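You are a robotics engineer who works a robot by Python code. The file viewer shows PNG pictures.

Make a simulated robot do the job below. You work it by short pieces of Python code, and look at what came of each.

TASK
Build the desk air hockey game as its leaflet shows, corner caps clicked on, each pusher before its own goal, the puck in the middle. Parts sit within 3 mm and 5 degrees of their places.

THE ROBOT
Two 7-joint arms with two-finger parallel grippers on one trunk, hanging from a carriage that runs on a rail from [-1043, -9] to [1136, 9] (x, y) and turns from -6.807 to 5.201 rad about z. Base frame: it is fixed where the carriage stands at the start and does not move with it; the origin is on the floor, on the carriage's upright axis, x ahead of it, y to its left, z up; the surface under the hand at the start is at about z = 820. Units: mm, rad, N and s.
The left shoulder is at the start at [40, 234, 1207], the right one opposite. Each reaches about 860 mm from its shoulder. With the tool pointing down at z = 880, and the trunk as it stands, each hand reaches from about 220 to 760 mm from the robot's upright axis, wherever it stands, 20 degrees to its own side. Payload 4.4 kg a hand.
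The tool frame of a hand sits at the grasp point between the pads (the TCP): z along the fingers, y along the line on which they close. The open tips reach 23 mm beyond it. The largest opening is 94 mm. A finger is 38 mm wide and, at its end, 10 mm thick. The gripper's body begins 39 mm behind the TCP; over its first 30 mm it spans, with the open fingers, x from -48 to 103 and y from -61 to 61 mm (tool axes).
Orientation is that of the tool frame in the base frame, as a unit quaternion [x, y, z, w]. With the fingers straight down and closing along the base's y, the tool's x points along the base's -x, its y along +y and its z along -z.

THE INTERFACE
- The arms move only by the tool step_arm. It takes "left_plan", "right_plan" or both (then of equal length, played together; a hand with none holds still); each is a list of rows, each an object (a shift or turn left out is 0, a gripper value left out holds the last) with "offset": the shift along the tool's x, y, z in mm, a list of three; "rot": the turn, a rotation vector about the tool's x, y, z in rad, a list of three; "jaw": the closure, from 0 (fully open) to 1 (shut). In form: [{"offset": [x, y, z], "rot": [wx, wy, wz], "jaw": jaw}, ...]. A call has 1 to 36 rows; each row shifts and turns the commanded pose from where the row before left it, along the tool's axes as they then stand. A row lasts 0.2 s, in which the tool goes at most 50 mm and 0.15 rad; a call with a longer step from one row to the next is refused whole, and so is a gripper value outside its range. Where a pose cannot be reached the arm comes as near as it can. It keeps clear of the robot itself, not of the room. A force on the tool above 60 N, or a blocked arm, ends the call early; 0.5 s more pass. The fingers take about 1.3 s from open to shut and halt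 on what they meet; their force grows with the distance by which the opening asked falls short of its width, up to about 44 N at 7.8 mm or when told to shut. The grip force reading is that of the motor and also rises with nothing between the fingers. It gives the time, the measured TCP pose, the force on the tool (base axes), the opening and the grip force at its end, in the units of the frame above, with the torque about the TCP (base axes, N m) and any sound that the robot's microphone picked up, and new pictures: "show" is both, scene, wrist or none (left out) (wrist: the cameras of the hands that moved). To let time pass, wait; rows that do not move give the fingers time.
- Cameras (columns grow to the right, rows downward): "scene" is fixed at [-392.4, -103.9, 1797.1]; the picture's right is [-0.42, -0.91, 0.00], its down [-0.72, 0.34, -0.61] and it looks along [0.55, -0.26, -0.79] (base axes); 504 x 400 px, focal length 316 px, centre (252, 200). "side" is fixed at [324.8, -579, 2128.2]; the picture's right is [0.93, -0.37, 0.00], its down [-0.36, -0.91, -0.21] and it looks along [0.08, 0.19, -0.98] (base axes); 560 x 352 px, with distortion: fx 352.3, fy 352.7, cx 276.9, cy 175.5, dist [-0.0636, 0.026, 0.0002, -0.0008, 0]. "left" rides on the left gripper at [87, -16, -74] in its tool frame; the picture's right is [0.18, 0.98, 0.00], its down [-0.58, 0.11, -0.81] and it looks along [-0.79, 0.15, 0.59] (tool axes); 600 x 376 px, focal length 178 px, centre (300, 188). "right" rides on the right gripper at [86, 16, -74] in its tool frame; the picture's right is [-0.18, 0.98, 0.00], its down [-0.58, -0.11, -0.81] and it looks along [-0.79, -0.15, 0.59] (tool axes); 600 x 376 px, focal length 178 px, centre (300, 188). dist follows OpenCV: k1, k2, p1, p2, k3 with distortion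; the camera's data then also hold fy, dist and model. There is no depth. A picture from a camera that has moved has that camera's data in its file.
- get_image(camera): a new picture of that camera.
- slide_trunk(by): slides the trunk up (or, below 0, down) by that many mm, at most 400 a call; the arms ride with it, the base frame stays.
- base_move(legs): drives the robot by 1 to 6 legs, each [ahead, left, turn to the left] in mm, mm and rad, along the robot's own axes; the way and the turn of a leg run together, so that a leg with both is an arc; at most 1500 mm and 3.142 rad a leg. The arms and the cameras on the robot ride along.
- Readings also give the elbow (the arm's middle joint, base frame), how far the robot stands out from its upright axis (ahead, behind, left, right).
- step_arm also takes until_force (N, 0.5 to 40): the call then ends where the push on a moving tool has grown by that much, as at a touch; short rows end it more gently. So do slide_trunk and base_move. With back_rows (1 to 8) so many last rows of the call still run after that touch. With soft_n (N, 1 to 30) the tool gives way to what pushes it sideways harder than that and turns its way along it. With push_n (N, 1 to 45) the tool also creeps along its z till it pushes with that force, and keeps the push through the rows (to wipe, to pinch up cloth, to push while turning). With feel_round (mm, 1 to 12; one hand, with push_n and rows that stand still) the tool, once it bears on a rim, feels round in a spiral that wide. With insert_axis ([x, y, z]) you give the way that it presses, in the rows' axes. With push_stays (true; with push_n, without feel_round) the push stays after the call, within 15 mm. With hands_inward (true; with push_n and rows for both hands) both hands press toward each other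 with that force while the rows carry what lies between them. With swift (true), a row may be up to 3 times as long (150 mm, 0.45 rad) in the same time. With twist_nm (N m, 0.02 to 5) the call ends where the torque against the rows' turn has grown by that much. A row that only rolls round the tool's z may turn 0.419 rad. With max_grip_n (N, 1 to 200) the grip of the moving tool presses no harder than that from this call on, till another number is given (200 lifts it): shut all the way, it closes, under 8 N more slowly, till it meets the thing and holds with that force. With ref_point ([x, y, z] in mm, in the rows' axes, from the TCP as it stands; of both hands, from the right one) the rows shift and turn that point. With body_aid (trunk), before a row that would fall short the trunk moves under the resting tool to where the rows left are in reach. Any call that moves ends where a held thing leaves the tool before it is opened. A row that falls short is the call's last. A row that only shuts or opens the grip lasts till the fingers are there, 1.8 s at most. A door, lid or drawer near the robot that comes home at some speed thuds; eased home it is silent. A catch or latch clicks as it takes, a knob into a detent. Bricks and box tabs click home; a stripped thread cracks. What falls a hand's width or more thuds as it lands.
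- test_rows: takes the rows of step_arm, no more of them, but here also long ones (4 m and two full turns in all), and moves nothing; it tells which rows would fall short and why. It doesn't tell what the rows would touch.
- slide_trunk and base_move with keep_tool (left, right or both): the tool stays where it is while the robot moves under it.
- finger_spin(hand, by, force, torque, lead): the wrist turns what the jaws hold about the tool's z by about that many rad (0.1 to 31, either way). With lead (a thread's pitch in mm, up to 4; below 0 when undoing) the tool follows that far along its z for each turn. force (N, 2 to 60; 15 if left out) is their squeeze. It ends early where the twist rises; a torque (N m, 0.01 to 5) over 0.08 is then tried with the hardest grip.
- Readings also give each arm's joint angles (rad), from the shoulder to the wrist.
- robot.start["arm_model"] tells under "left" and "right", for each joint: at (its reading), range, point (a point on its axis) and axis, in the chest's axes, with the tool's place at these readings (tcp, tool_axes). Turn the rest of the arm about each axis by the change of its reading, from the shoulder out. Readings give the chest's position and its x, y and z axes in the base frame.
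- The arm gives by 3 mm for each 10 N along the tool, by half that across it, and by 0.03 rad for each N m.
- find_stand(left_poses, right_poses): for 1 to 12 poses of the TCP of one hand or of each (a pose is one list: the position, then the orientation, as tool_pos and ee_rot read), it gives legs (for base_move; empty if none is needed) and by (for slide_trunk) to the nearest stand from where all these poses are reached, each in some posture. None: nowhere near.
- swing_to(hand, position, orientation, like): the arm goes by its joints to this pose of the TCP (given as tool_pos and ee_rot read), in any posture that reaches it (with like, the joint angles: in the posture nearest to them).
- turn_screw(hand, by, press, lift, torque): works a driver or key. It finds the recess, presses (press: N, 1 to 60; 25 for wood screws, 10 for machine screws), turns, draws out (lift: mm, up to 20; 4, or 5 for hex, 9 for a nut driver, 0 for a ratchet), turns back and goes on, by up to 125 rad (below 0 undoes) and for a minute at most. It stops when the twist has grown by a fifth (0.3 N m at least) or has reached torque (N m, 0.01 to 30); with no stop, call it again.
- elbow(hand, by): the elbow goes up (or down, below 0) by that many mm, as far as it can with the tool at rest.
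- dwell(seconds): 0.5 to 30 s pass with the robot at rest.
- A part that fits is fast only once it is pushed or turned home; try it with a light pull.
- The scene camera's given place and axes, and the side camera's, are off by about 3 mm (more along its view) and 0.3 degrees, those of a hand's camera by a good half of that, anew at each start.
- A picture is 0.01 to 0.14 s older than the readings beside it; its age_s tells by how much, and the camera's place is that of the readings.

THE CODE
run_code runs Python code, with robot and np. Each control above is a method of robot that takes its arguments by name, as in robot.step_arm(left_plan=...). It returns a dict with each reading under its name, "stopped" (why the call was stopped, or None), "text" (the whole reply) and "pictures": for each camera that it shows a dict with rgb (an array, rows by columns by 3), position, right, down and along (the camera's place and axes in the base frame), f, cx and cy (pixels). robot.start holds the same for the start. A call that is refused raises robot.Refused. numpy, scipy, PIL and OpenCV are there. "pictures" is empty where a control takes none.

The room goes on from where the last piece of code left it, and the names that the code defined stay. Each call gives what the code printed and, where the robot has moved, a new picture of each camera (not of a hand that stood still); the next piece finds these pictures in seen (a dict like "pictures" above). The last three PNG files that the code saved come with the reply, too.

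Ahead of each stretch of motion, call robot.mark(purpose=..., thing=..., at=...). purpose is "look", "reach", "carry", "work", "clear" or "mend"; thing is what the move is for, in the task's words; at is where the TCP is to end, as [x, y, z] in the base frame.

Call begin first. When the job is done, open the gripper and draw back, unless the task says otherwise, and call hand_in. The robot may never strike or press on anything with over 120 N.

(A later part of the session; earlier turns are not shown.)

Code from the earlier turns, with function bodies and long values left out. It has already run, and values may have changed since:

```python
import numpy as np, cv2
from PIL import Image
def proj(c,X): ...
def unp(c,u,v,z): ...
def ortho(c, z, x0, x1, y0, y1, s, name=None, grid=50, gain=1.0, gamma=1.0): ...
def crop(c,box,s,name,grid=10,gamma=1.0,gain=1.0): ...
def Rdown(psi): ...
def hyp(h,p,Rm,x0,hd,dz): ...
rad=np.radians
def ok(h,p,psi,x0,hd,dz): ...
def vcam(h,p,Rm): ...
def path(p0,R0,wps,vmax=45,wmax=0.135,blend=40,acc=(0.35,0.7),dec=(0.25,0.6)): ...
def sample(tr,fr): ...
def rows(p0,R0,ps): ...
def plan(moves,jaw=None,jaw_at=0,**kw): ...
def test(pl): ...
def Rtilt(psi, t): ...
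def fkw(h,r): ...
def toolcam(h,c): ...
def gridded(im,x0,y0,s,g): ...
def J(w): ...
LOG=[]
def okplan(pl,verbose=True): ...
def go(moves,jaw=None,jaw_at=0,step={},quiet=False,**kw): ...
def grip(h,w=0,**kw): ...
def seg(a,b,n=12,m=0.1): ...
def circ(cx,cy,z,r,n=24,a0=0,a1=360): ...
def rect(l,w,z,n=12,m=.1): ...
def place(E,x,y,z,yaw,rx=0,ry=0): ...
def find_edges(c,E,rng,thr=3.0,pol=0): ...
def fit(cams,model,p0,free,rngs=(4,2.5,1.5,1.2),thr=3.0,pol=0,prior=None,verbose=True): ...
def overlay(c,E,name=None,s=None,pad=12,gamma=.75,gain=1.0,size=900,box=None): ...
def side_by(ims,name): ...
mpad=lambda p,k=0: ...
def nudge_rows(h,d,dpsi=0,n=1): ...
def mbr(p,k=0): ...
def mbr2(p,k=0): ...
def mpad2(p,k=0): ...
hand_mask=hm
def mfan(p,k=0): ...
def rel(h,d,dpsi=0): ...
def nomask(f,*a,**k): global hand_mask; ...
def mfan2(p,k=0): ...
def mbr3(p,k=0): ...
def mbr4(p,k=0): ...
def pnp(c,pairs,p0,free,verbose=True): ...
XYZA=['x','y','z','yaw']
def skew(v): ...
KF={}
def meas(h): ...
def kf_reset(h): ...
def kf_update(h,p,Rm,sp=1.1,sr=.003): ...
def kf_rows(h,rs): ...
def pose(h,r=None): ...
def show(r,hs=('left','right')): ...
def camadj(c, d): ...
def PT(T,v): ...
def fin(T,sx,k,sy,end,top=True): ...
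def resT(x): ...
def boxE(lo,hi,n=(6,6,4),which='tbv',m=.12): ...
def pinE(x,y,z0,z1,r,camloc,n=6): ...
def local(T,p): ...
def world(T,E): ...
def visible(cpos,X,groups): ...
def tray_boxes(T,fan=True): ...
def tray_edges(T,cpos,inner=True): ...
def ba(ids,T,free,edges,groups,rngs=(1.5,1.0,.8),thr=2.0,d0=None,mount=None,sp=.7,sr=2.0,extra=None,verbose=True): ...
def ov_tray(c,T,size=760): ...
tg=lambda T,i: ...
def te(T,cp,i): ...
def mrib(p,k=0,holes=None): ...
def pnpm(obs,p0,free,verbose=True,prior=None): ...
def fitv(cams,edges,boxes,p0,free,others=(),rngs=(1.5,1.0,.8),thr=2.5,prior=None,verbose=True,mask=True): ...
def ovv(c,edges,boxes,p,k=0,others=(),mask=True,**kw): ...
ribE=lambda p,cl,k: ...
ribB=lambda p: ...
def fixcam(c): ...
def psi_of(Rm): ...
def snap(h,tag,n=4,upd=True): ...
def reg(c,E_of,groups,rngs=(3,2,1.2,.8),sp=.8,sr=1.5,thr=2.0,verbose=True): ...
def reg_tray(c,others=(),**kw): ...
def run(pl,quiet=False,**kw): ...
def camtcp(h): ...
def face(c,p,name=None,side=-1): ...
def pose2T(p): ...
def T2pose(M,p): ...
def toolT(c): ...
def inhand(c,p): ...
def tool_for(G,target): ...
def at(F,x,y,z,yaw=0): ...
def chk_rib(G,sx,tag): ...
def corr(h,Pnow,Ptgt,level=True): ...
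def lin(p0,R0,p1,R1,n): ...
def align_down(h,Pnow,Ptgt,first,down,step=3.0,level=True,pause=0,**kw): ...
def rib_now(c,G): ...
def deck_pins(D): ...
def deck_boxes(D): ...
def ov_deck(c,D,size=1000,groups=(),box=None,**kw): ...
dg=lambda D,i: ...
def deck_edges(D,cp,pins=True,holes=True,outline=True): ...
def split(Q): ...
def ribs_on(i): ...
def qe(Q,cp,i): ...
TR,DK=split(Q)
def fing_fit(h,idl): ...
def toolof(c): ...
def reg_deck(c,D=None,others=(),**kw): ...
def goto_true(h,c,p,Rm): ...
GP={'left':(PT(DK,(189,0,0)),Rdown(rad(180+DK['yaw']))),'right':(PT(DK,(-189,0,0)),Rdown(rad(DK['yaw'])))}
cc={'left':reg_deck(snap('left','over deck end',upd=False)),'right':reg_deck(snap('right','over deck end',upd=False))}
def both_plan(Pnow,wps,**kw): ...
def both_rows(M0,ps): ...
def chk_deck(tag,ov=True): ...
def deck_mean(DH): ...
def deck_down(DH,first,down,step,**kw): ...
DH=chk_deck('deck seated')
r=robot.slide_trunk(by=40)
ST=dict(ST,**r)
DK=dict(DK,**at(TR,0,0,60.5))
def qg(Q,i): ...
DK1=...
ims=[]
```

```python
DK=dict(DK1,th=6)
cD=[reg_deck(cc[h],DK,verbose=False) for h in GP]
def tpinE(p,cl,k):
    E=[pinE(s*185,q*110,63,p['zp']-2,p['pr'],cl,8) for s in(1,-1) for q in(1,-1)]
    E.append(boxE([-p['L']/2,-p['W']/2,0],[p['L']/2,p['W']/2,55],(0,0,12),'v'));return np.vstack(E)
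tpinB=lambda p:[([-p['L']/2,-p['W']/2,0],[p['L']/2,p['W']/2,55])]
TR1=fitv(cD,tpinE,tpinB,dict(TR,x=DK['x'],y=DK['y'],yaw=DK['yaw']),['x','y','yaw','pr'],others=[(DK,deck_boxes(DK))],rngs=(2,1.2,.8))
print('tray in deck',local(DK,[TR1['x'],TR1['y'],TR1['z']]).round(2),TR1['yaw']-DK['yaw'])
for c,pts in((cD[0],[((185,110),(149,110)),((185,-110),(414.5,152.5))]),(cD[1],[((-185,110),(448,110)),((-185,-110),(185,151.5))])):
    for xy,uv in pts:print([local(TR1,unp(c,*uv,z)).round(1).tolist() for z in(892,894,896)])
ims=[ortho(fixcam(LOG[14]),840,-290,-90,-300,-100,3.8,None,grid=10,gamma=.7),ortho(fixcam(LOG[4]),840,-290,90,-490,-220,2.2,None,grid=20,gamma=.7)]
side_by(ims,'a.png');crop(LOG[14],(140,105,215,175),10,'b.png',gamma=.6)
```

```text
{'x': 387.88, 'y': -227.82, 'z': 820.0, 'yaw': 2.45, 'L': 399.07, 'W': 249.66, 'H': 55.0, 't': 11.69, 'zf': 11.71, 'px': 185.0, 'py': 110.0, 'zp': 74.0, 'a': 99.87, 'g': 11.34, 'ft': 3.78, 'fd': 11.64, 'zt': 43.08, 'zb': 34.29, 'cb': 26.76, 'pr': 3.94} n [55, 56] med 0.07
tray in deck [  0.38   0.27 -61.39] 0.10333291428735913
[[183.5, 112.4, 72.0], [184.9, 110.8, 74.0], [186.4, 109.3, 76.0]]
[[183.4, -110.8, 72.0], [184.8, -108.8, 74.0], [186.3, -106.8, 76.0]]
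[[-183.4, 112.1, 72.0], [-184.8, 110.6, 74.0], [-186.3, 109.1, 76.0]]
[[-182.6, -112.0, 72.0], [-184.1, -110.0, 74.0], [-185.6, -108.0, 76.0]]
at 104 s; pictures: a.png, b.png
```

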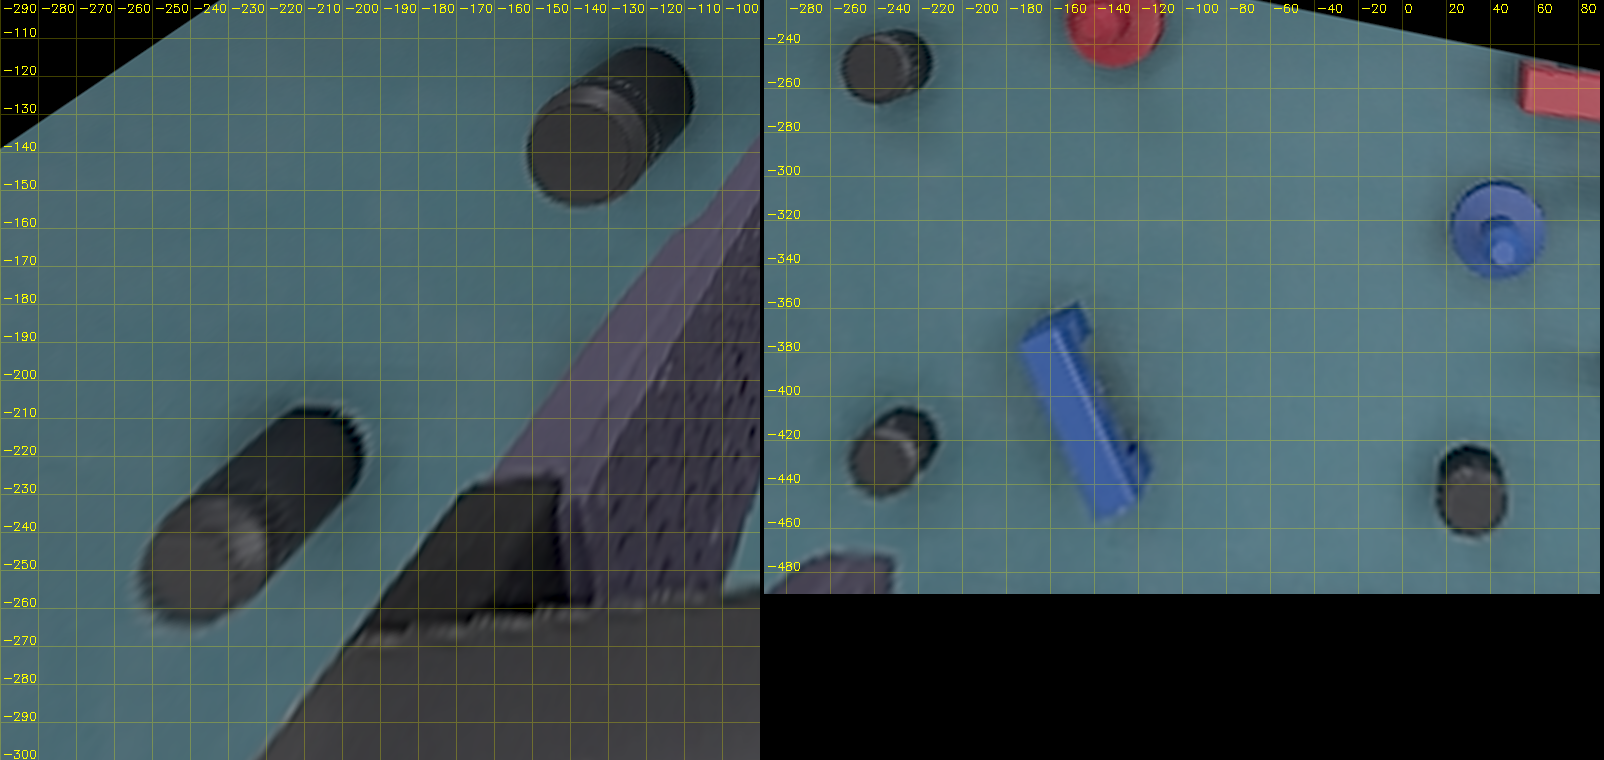

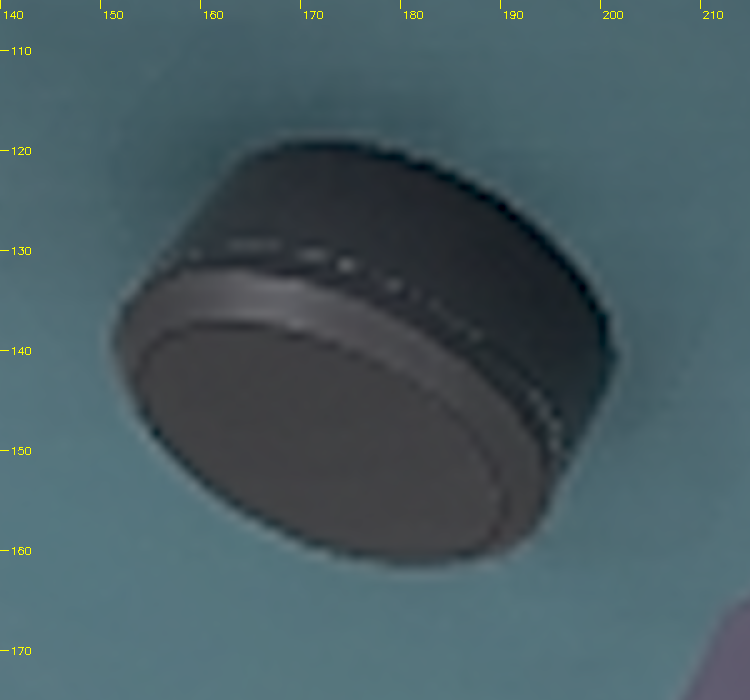

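```python
TR=dict(TR1)
robot.mark(purpose='reach',thing='corner cap',at=[32,-446.5,846])
p,_=pose('right');q,_=pose('left')
r=go({'right':[([p[0]-15,p[1]-15,966],Rdown(rad(-5))),([32,-446.5,958],Rdown(rad(-75))),([32,-446.5,880],None)],
      'left':[([q[0]+40,q[1],950],Rdown(rad(-165))),([850.6,-258,935],Rdown(rad(-86.4)))]},jaw={'right':J(50),'left':J(42)},jaw_at=2,blend=28)
c=snap('right','over cap 4');cl=snap('left','over rail 1');cRail1=cl
def capE(p,cl,k):
    d=np.degrees(np.arctan2(cl[1],cl[0]))
    return np.vstack([circ(0,0,0,p['rt'],28),circ(0,0,-p['ch'],p['r'],16,d-75,d+80),circ(0,0,-p['h'],p['r'],16,d-75,d+80),pinE(0,0,-p['h'],-p['ch'],p['r'],cl,8)])
capB=lambda p:[]
CP=dict(x=32,y=-446.5,z=842,yaw=0,r=16,rt=13.8,ch=2.2,h=22)
ovv(c,capE,capB,CP,name='a.png',pad=15)
crop(c,(0,100,600,376),2.7,'b.png',grid=0)
```

```text
t 107.6 stopped: None
  right [32.8, -446.5, 880.7] psi -75.14 z [ 0.002 -0.001 -1.   ] F [-0.5, -0.2, -0.9] T [-0.03, 0.01, 0.01] w 50.6 g 0.0
     q [0.504, 0.888, -1.042, 1.511, 0.962, -1.185, 0.33] elbow [-113.7, -189.2, 1179.8]
  left [850.3, -257.8, 935.4] psi -86.19 z [ 0.001  0.001 -1.   ] F [0.0, -0.9, -0.5] T [0.02, -0.04, 0.03] w 42.1 g 0.0
     q [0.771, 1.417, -1.696, 1.977, 0.972, -0.819, 0.852] elbow [993.5, -80.7, 1331.0]
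  off aim right [ 0.8 -0.   0.7] [-0.07 -0.09 -0.14]
  off aim left [-0.3  0.2  0.4] [ 0.08 -0.08  0.21]
snap 54 over cap 4 tcp [  31.4 -445.8  881.6] psi -75.02 z [ 0.003  -0.0032] | filter [  32.  -446.3  880.6]
snap 55 over rail 1 tcp [ 850.3 -257.   936. ] psi -86.12 z [-0.0015  0.0005] | filter [ 850.5 -257.6  935.3]
at 108 s; pictures: scene, right, left, side, a.png, b.png
```

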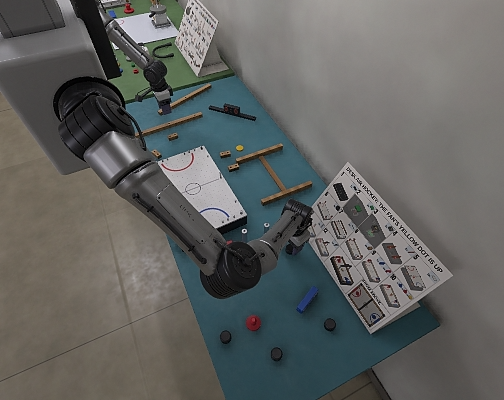

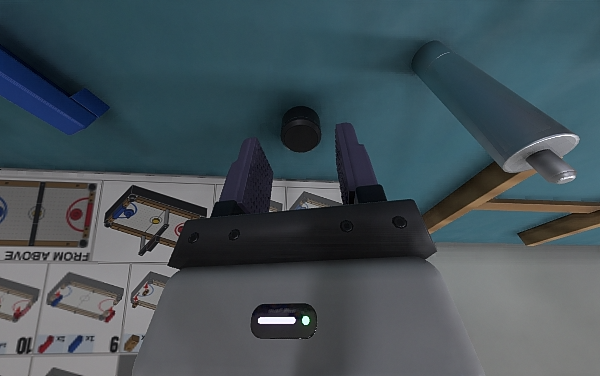

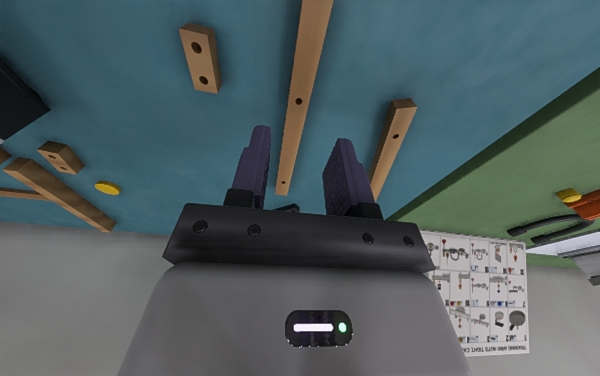

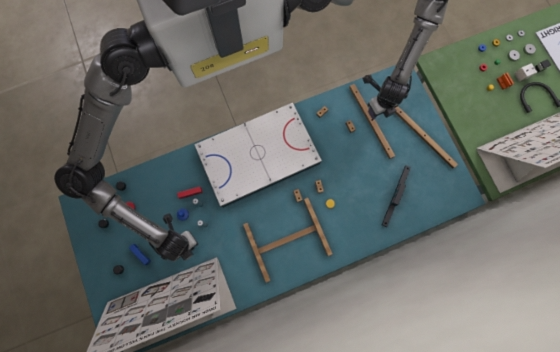

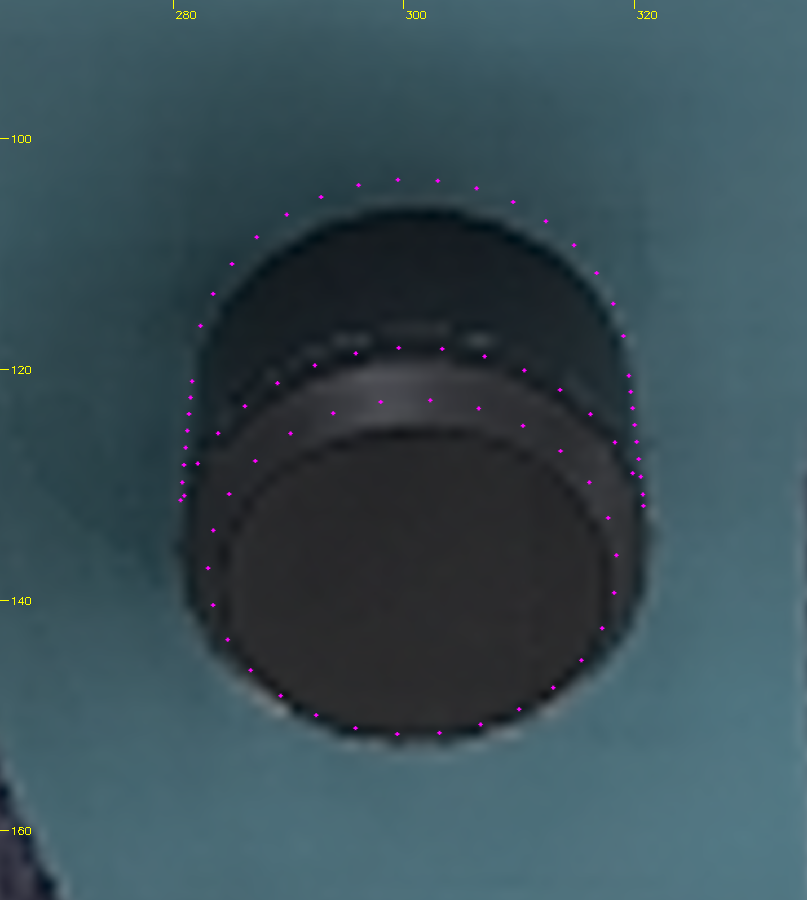

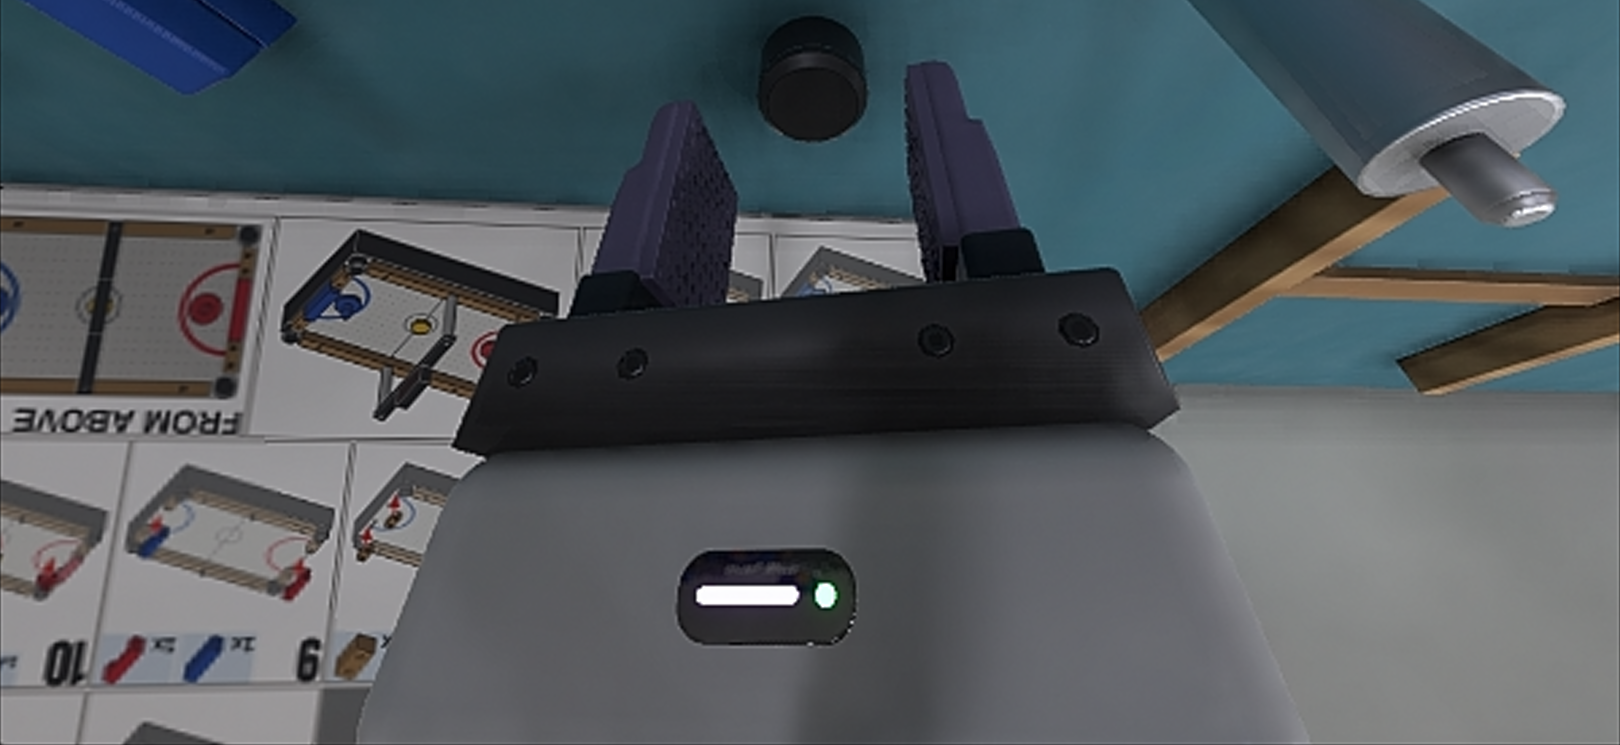

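```python
def capE(p,cl,k):
    d=np.degrees(np.arctan2(cl[1],cl[0]));h=p['h']
    return np.vstack([circ(0,0,h,p['rt'],18,d-110,d+115),circ(0,0,h-p['ch'],p['r'],14,d-70,d+80),circ(0,0,0,p['r'],18,d-75,d+80),pinE(0,0,0,h-p['ch'],p['r'],cl,8)])
CP=dict(x=32.3,y=-447.3,z=820,yaw=0,r=15.8,rt=12.6,ch=3,h=21)
CP=fitv([c],capE,capB,CP,['x','y','r','rt','ch','h'],rngs=(2,1.2,.8),thr=1.2)
ims=[ovv(c,capE,capB,CP,pad=15,size=700)]
tp,tR=goto_true('right',c,[CP['x'],CP['y'],846.5],Rdown(rad(-75)))
pl=plan({'right':[(tp,tR)]});pl['right_plan'][-1]['jaw']=J(44);pl['right_plan']+=[{'jaw':1.0}]
r=run(pl,max_grip_n=200)
c=snap('right','cap held')
def held_fit(c,E,B,p,free=('x','y'),**kw):
    return fitv([c],E,B,p,list(free),mask=False,**kw)
def capEh(p,cl,k):
    d=np.degrees(np.arctan2(cl[1],cl[0]));h=p['h']
    return np.vstack([circ(0,0,h,p['rt'],18,d-70,d+75),circ(0,0,h-p['ch'],p['r'],14,d-45,d+50),circ(0,0,0,p['r'],18,d-50,d+55)])
CP2=held_fit(c,capEh,capB,CP,rngs=(3,2,1.2,.8),thr=1.2);GC=inhand(c,CP2);print(GC[:3,3].round(2))
ims.append(ovv(c,capEh,capB,CP2,pad=25,size=800,mask=False));side_by(ims,'a.png')
```

```text
{'x': 32.5, 'y': -448.83, 'z': 820.0, 'yaw': 0.0, 'r': 16.34, 'rt': 13.22, 'ch': 1.64, 'h': 20.1} n [65] med 0.11
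t 109.4 stopped: None
  right [33.8, -449.3, 844.0] psi -75.05 z [ 0.004  0.002 -1.   ] F [0.6, 0.1, 0.6] T [0.0, 0.02, -0.03] w 31.7 g 43.8
     q [0.506, 0.827, -1.079, 1.391, 0.955, -1.117, 0.293] elbow [-96.2, -196.8, 1165.4]
  off aim right [ 0.7  0.  -1.4] [-0.05 -0.39 -0.06]
snap 56 cap held tcp [  33.2 -449.7  844.4] psi -75.05 z [0.0035 0.0008] | filter [  33.2 -449.4  845. ]
{'x': 32.97, 'y': -449.47, 'z': 820.0, 'yaw': 0.0, 'r': 16.34, 'rt': 13.22, 'ch': 1.64, 'h': 20.1} n [49] med 0.19
[ 0.24 -0.24 24.37]
at 109 s; pictures: scene, right, side, a.png
```

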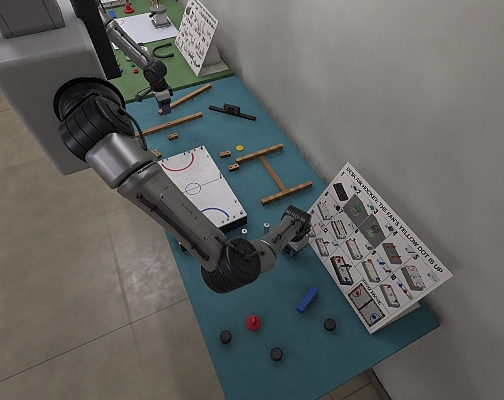

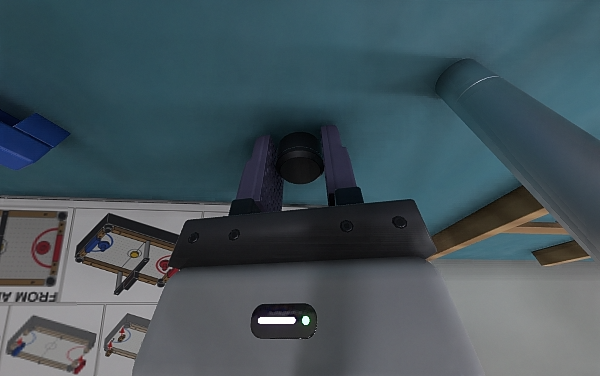

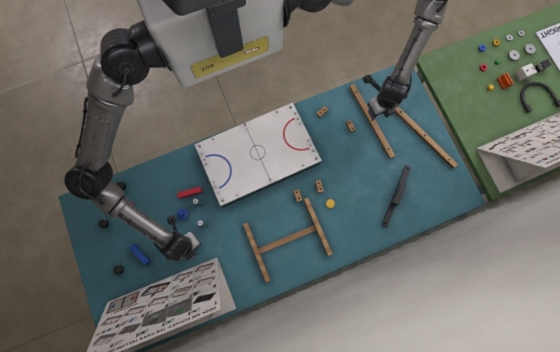

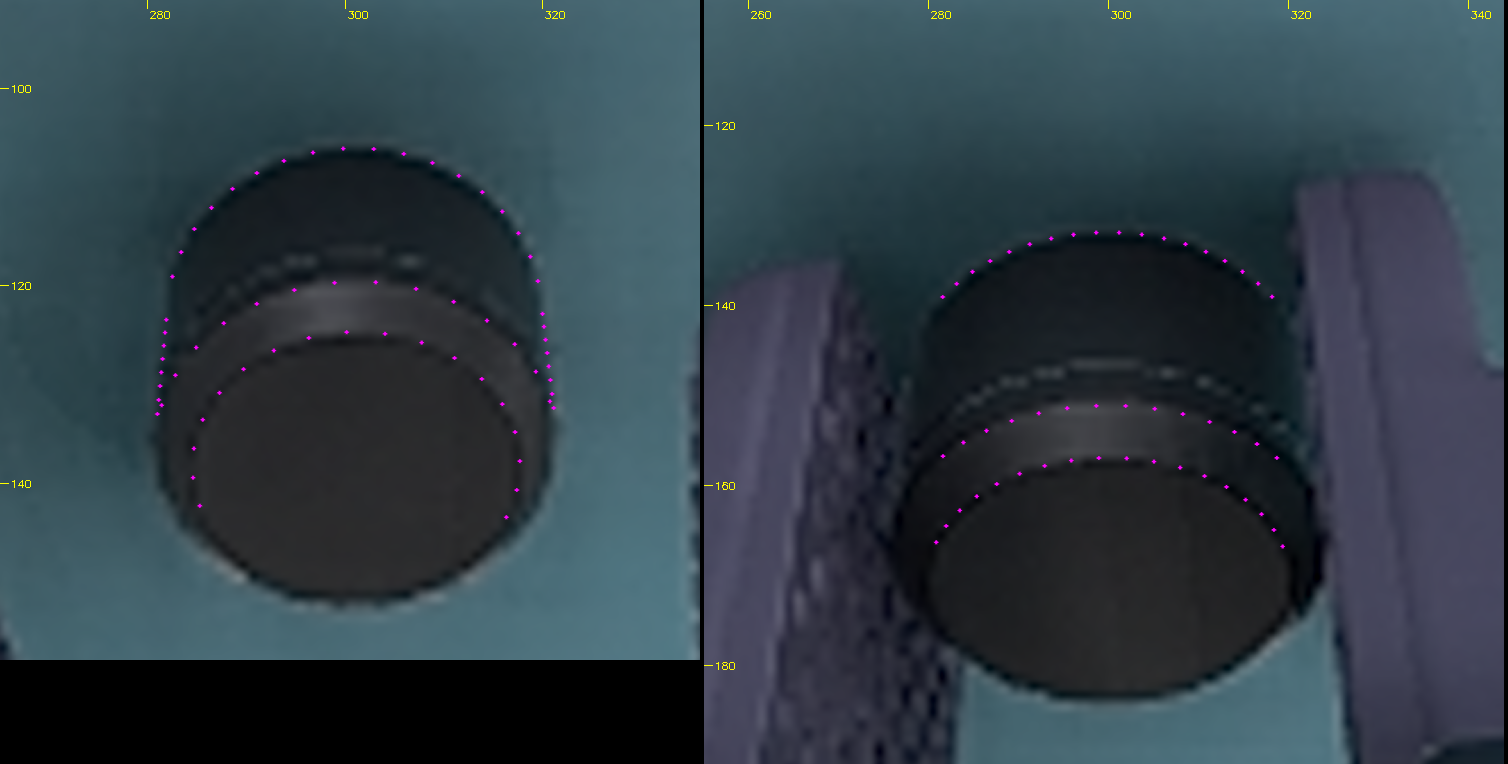

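```python
CP.update(r=16.1,rt=13.1)
def board_edges(cp):
    cl=local(TR,cp);E=[pinE(s*185,q*110,63,72,3.95,cl,8) for s in(1,-1) for q in(1,-1) if (s,q) not in CAPS]
    return np.vstack([deck_edges(DK,cp,holes=False)]+([world(TR,np.vstack(E))] if E else []))
CAPS=[];PLACED=[]   # placed parts hide what lies behind them
def reg_board(c,held=(),**kw):
    return reg(c,board_edges,[(DK,deck_boxes(DK))]+PLACED+list(held),**kw)
def ov_board(c,held=(),extra=None,name='a.png',box=None,size=1500,gamma=.8):
    E=board_edges(c['position']);E=E[visible(c['position'],E[:,:3],[(DK,deck_boxes(DK))]+PLACED+list(held))];E=E[hand_mask(c,proj(c,E[:,:3]))]
    if extra is not None:E=np.vstack([E,extra])
    return overlay(c,E,name,size=size,gamma=gamma,box=box)
capBox=lambda p:[([-15,-15,0],[15,15,20])]
def cap_over(s,q,via,zc=954):
    tgt=dict(at(TR,s*185,q*110,80),yaw=0);Rm=Rdown(rad(TR['yaw']-90));tp=np.array([tgt['x'],tgt['y'],tgt['z']])-Rm@GC[:3,3];p,_=pose('right')
    robot.mark(purpose='carry',thing='corner cap',at=[round(tp[0],1),round(tp[1],1),906])
    go({'right':[([p[0],p[1],zc],None)]+via+[([tp[0],tp[1],zc],Rm),(tp,None)]},blend=22)
    return cap_chk(s,q,'cap over pin')
def cap_chk(s,q,tag):
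    c0=snap('right',tag);P_=T2pose(toolT(c0)@GC,CP);c=reg_board(c0,[(P_,capBox(P_))]);P_=T2pose(toolT(c)@GC,CP)
    P_=held_fit(c,capEh,capB,P_,rngs=(1.5,.8),thr=1.2,verbose=False)
    print('cap off pin',(local(TR,[P_['x'],P_['y'],P_['z']])-[s*185,q*110,61.3]).round(2))
    ov_board(c,[(P_,capBox(P_))],world(P_,capEh(P_,local(P_,c['position']),0)),box=(130,0,470,220));return c,P_
c,Pc=cap_over(-1,-1,[])
```

```text
t 111.9 stopped: None
  right [208.4, -345.8, 924.9] psi -87.57 z [-0.004 -0.002 -1.   ] F [-0.9, -0.1, -0.2] T [-0.01, -0.01, -0.01] w 31.6 g 43.8
     q [0.426, 0.74, -1.122, 1.986, 0.693, -1.501, 1.066] elbow [-69.7, -181.7, 1136.8]
  off aim right [0.4 0.1 0.5] [-0.09  0.24 -0.02]
snap 57 cap over pin tcp [ 208.7 -344.7  924.8] psi -87.73 z [-0.0012 -0.0009] | filter [ 208.2 -345.6  924.5]
  reg [ 0.9 -0.7  0.8 -0.6 -0.3 -0.6] sd [0.2 0.2 0.2 1.4 1.2 0.8] n 92 med 0.15 tcp [ 209.6 -345.4  925.7] psi -87.77 z [-0.0009 -0.0015]
cap off pin [ 1.59  0.47 20.03]
at 112 s; pictures: scene, right, side, a.png
```

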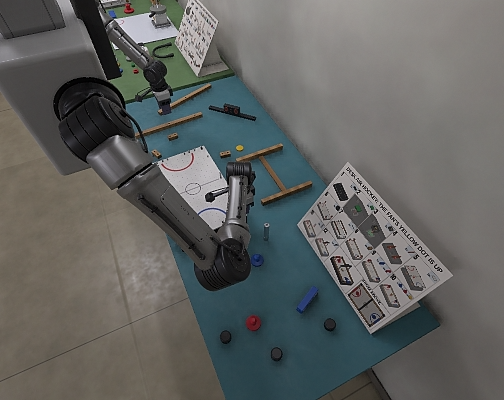

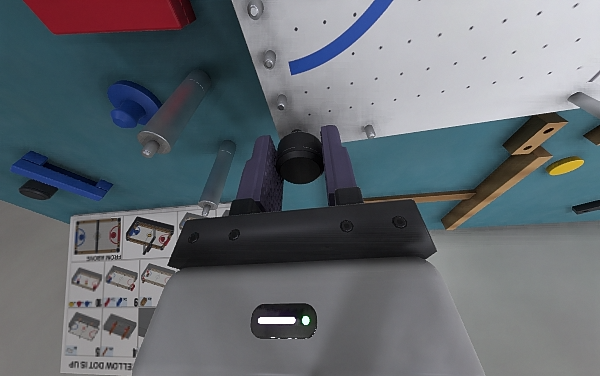

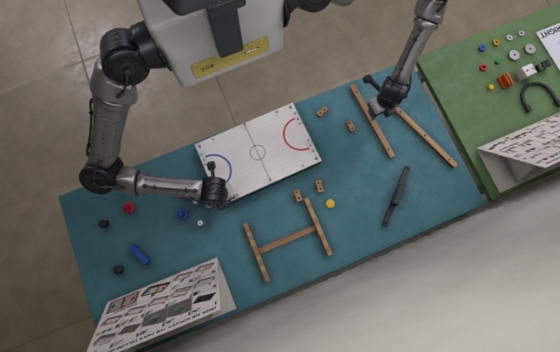

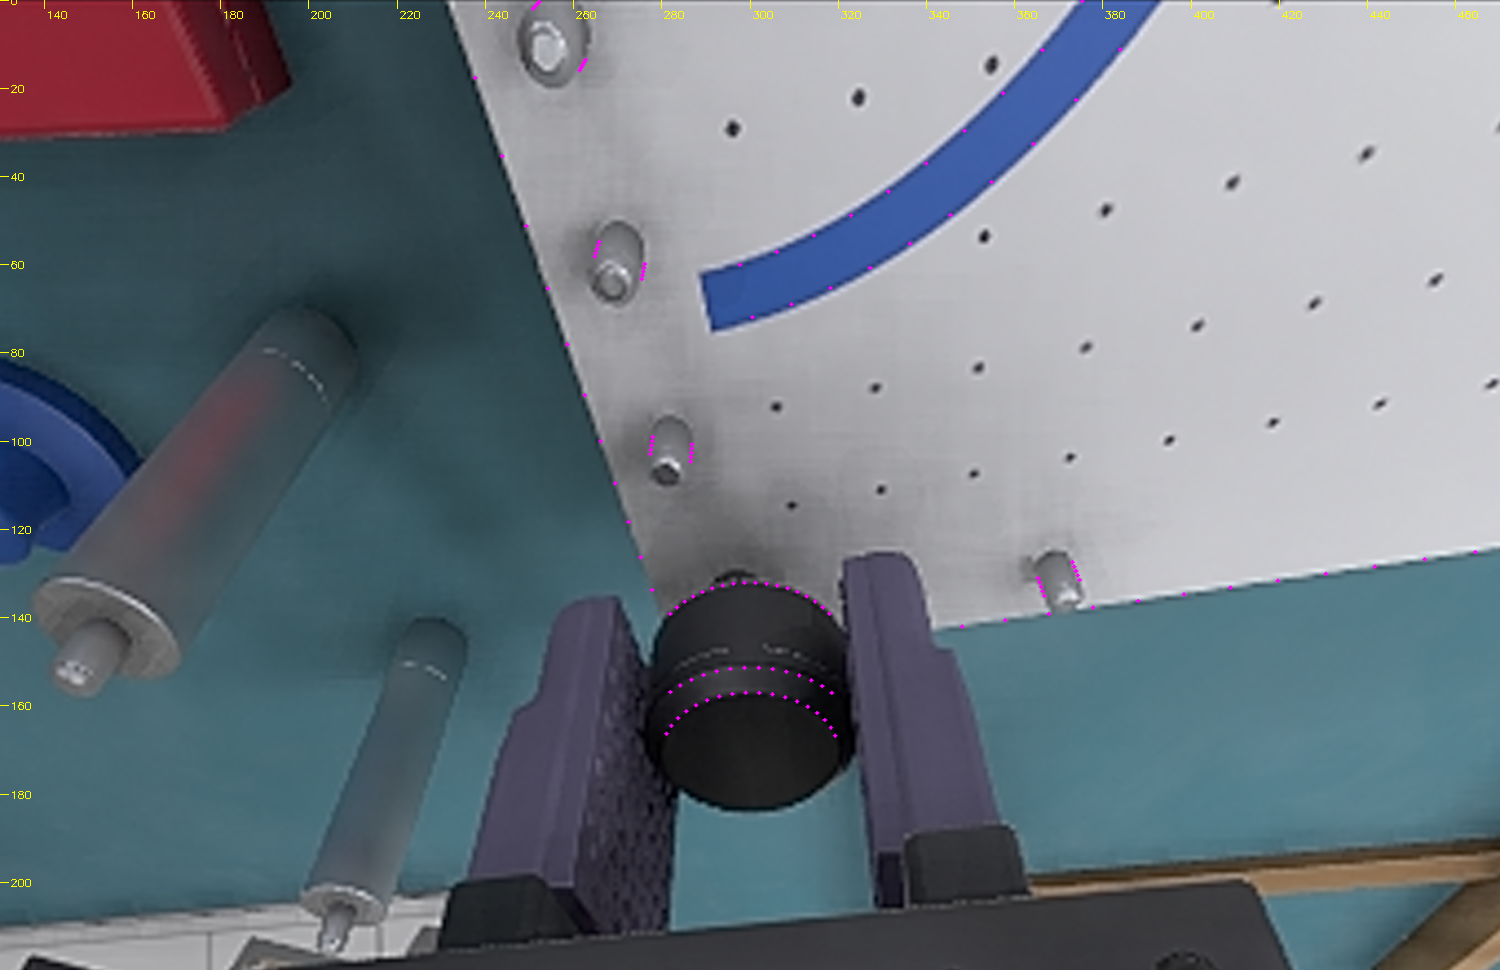

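```python
def part_tgt(P_,F,x,y): 
    t=at(F,x,y,0);return dict(P_,x=t['x'],y=t['y'])
r=align_down('right',Pc,part_tgt(Pc,TR,-185,-110),3,19,step=3,level=False,until_force=5)
c,Pc=cap_chk(-1,-1,'cap on pin')
```

```text
shift [-1.57 -0.54 -3.  ] turn [0. 0. 0.]
t 114.0 stopped: stopped in row 8 (right hand): the force on the tool changed by as much as was asked; the commanded pose now lies on the row's line, as far along as the tool got
  right [206.2, -346.6, 906.6] psi -87.57 z [-0.004 -0.002 -1.   ] F [-0.4, 0.5, 0.2] T [0.0, 0.03, 0.0] w 31.6 g 43.9
     q [0.412, 0.73, -1.129, 1.941, 0.675, -1.463, 1.049] elbow [-68.1, -179.9, 1129.0]
snap 58 cap on pin tcp [ 208.1 -346.4  907.9] psi -87.64 z [-0.0015 -0.0013] | filter [ 207.4 -346.5  907.5]
  reg [-0.1  0.4  0.7  0.2 -0.2 -0.7] sd [0.2 0.1 0.2 1.4 1.2 1.1] n 81 med 0.11 tcp [ 208.  -346.   908.6] psi -87.68 z [-0.0014 -0.0011]
cap off pin [ 0.01 -0.    2.95]
at 114 s; pictures: scene, right, side, a.png
```

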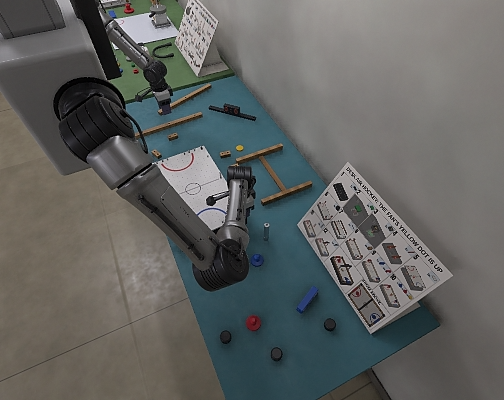

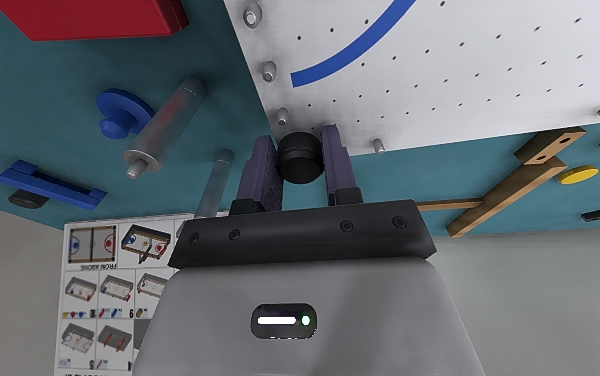

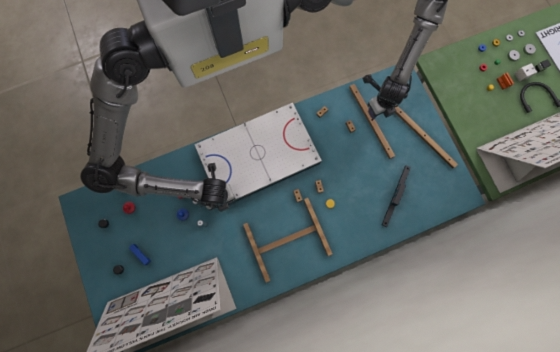

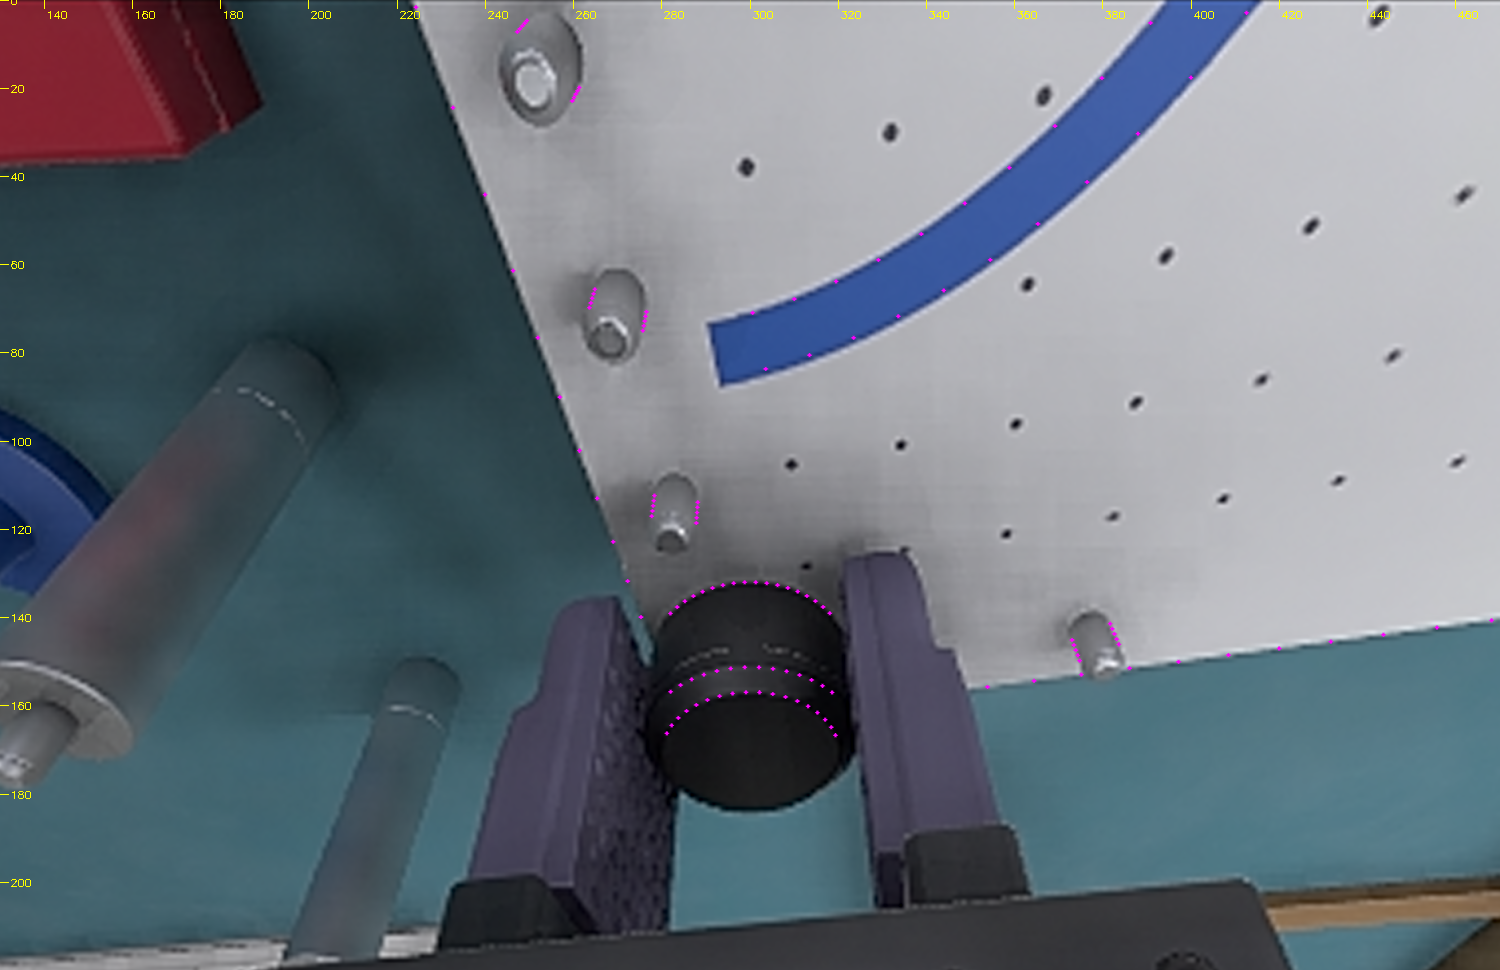

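```python
robot.mark(purpose='work',thing='corner cap',at=[207.5,-346.3,905])
r=run({'right_plan':[{}]*6},push_n=25)
c,Pc=cap_chk(-1,-1,'cap pressed')
```

```text
t 115.5 stopped: None
  right [208.4, -345.4, 905.7] psi -87.57 z [-0.001  0.001 -1.   ] F [-1.2, 5.2, 24.4] T [0.17, 0.01, -0.03] w 31.6 g 44.1
     q [0.408, 0.726, -1.127, 1.937, 0.674, -1.461, 1.047] elbow [-67.0, -179.6, 1128.3]
  > heard: snap
  >> left_mean force [-0.17, -0.14, -0.22]
  >> right_mean force [-0.75, 5.31, 20.34]
snap 59 cap pressed tcp [ 206.7 -344.9  906.8] psi -87.72 z [-0.0005  0.0013] | filter [ 207.3 -345.1  906.4]
  reg [ 1.3 -0.6  0.6 -0.4 -0.5 -0.2] sd [0.2 0.2 0.2 1.4 1.2 1.1] n 83 med 0.15 tcp [ 208.  -345.5  907.4] psi -87.73 z [0.0001 0.0009]
cap off pin [0.08 0.53 1.73]
at 115 s; pictures: scene, side, a.png
```

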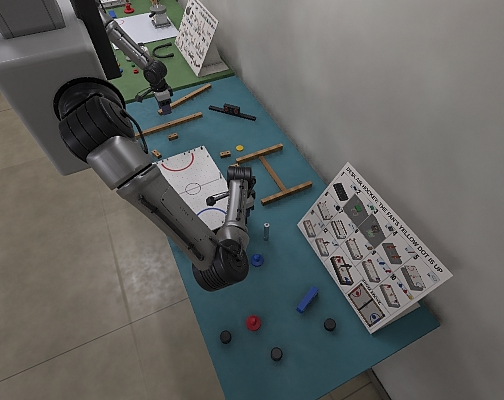

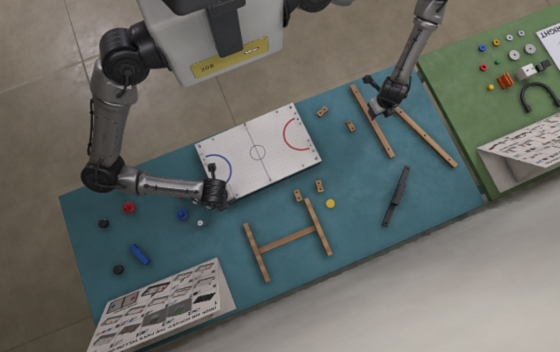

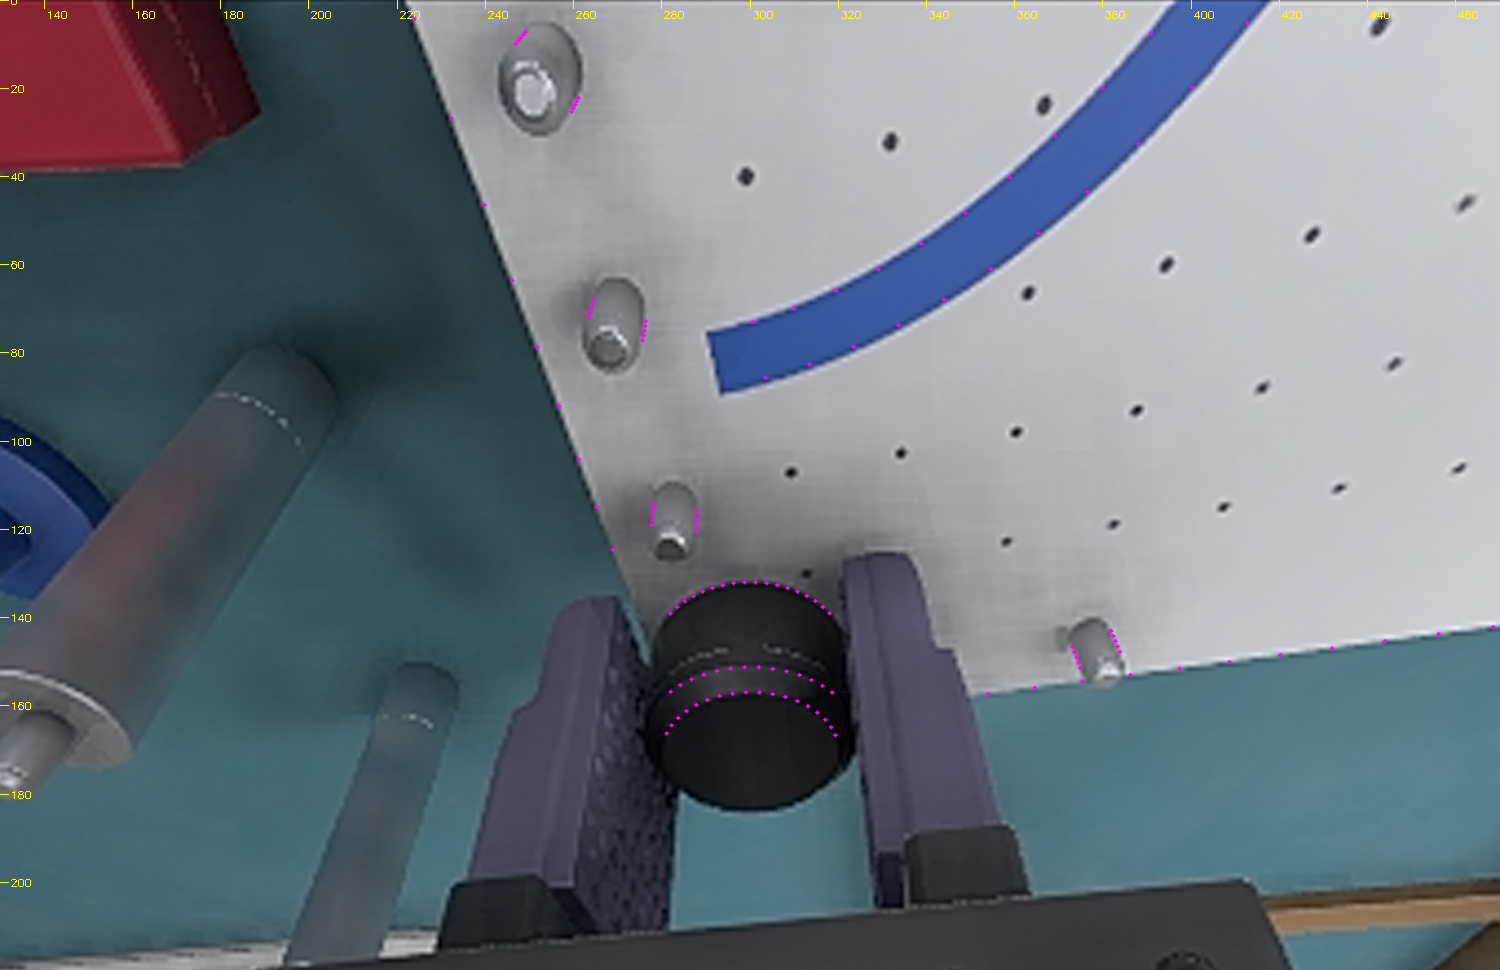

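```python
r=run({'right_plan':nudge_rows('right',[0,0,3],0,4)},until_force=4)
c,Pc=cap_chk(-1,-1,'cap pulled')
```

```text
t 116.3 stopped: stopped in row 2 (right hand): the force on the tool changed by as much as was asked; the commanded pose now lies on the row's line, as far along as the tool got
  right [208.4, -345.4, 905.8] psi -87.57 z [-0.001  0.001 -1.   ] F [-0.2, -0.2, -0.7] T [0.06, -0.05, -0.02] w 31.6 g 44.2
     q [0.407, 0.728, -1.126, 1.937, 0.674, -1.461, 1.045] elbow [-67.0, -179.6, 1128.3]
snap 60 cap pulled tcp [ 206.7 -344.8  906.8] psi -87.75 z [-0.0007  0.001 ] | filter [ 207.3 -345.   906.5]
  reg [ 1.2 -0.6  0.5 -0.5 -0.6 -0.1] sd [0.2 0.2 0.2 1.4 1.2 1.1] n 85 med 0.21 tcp [ 208.  -345.5  907.4] psi -87.75 z [-0.0001  0.0005]
cap off pin [0.06 0.57 1.7 ]
at 116 s; pictures: scene, side, a.png
```

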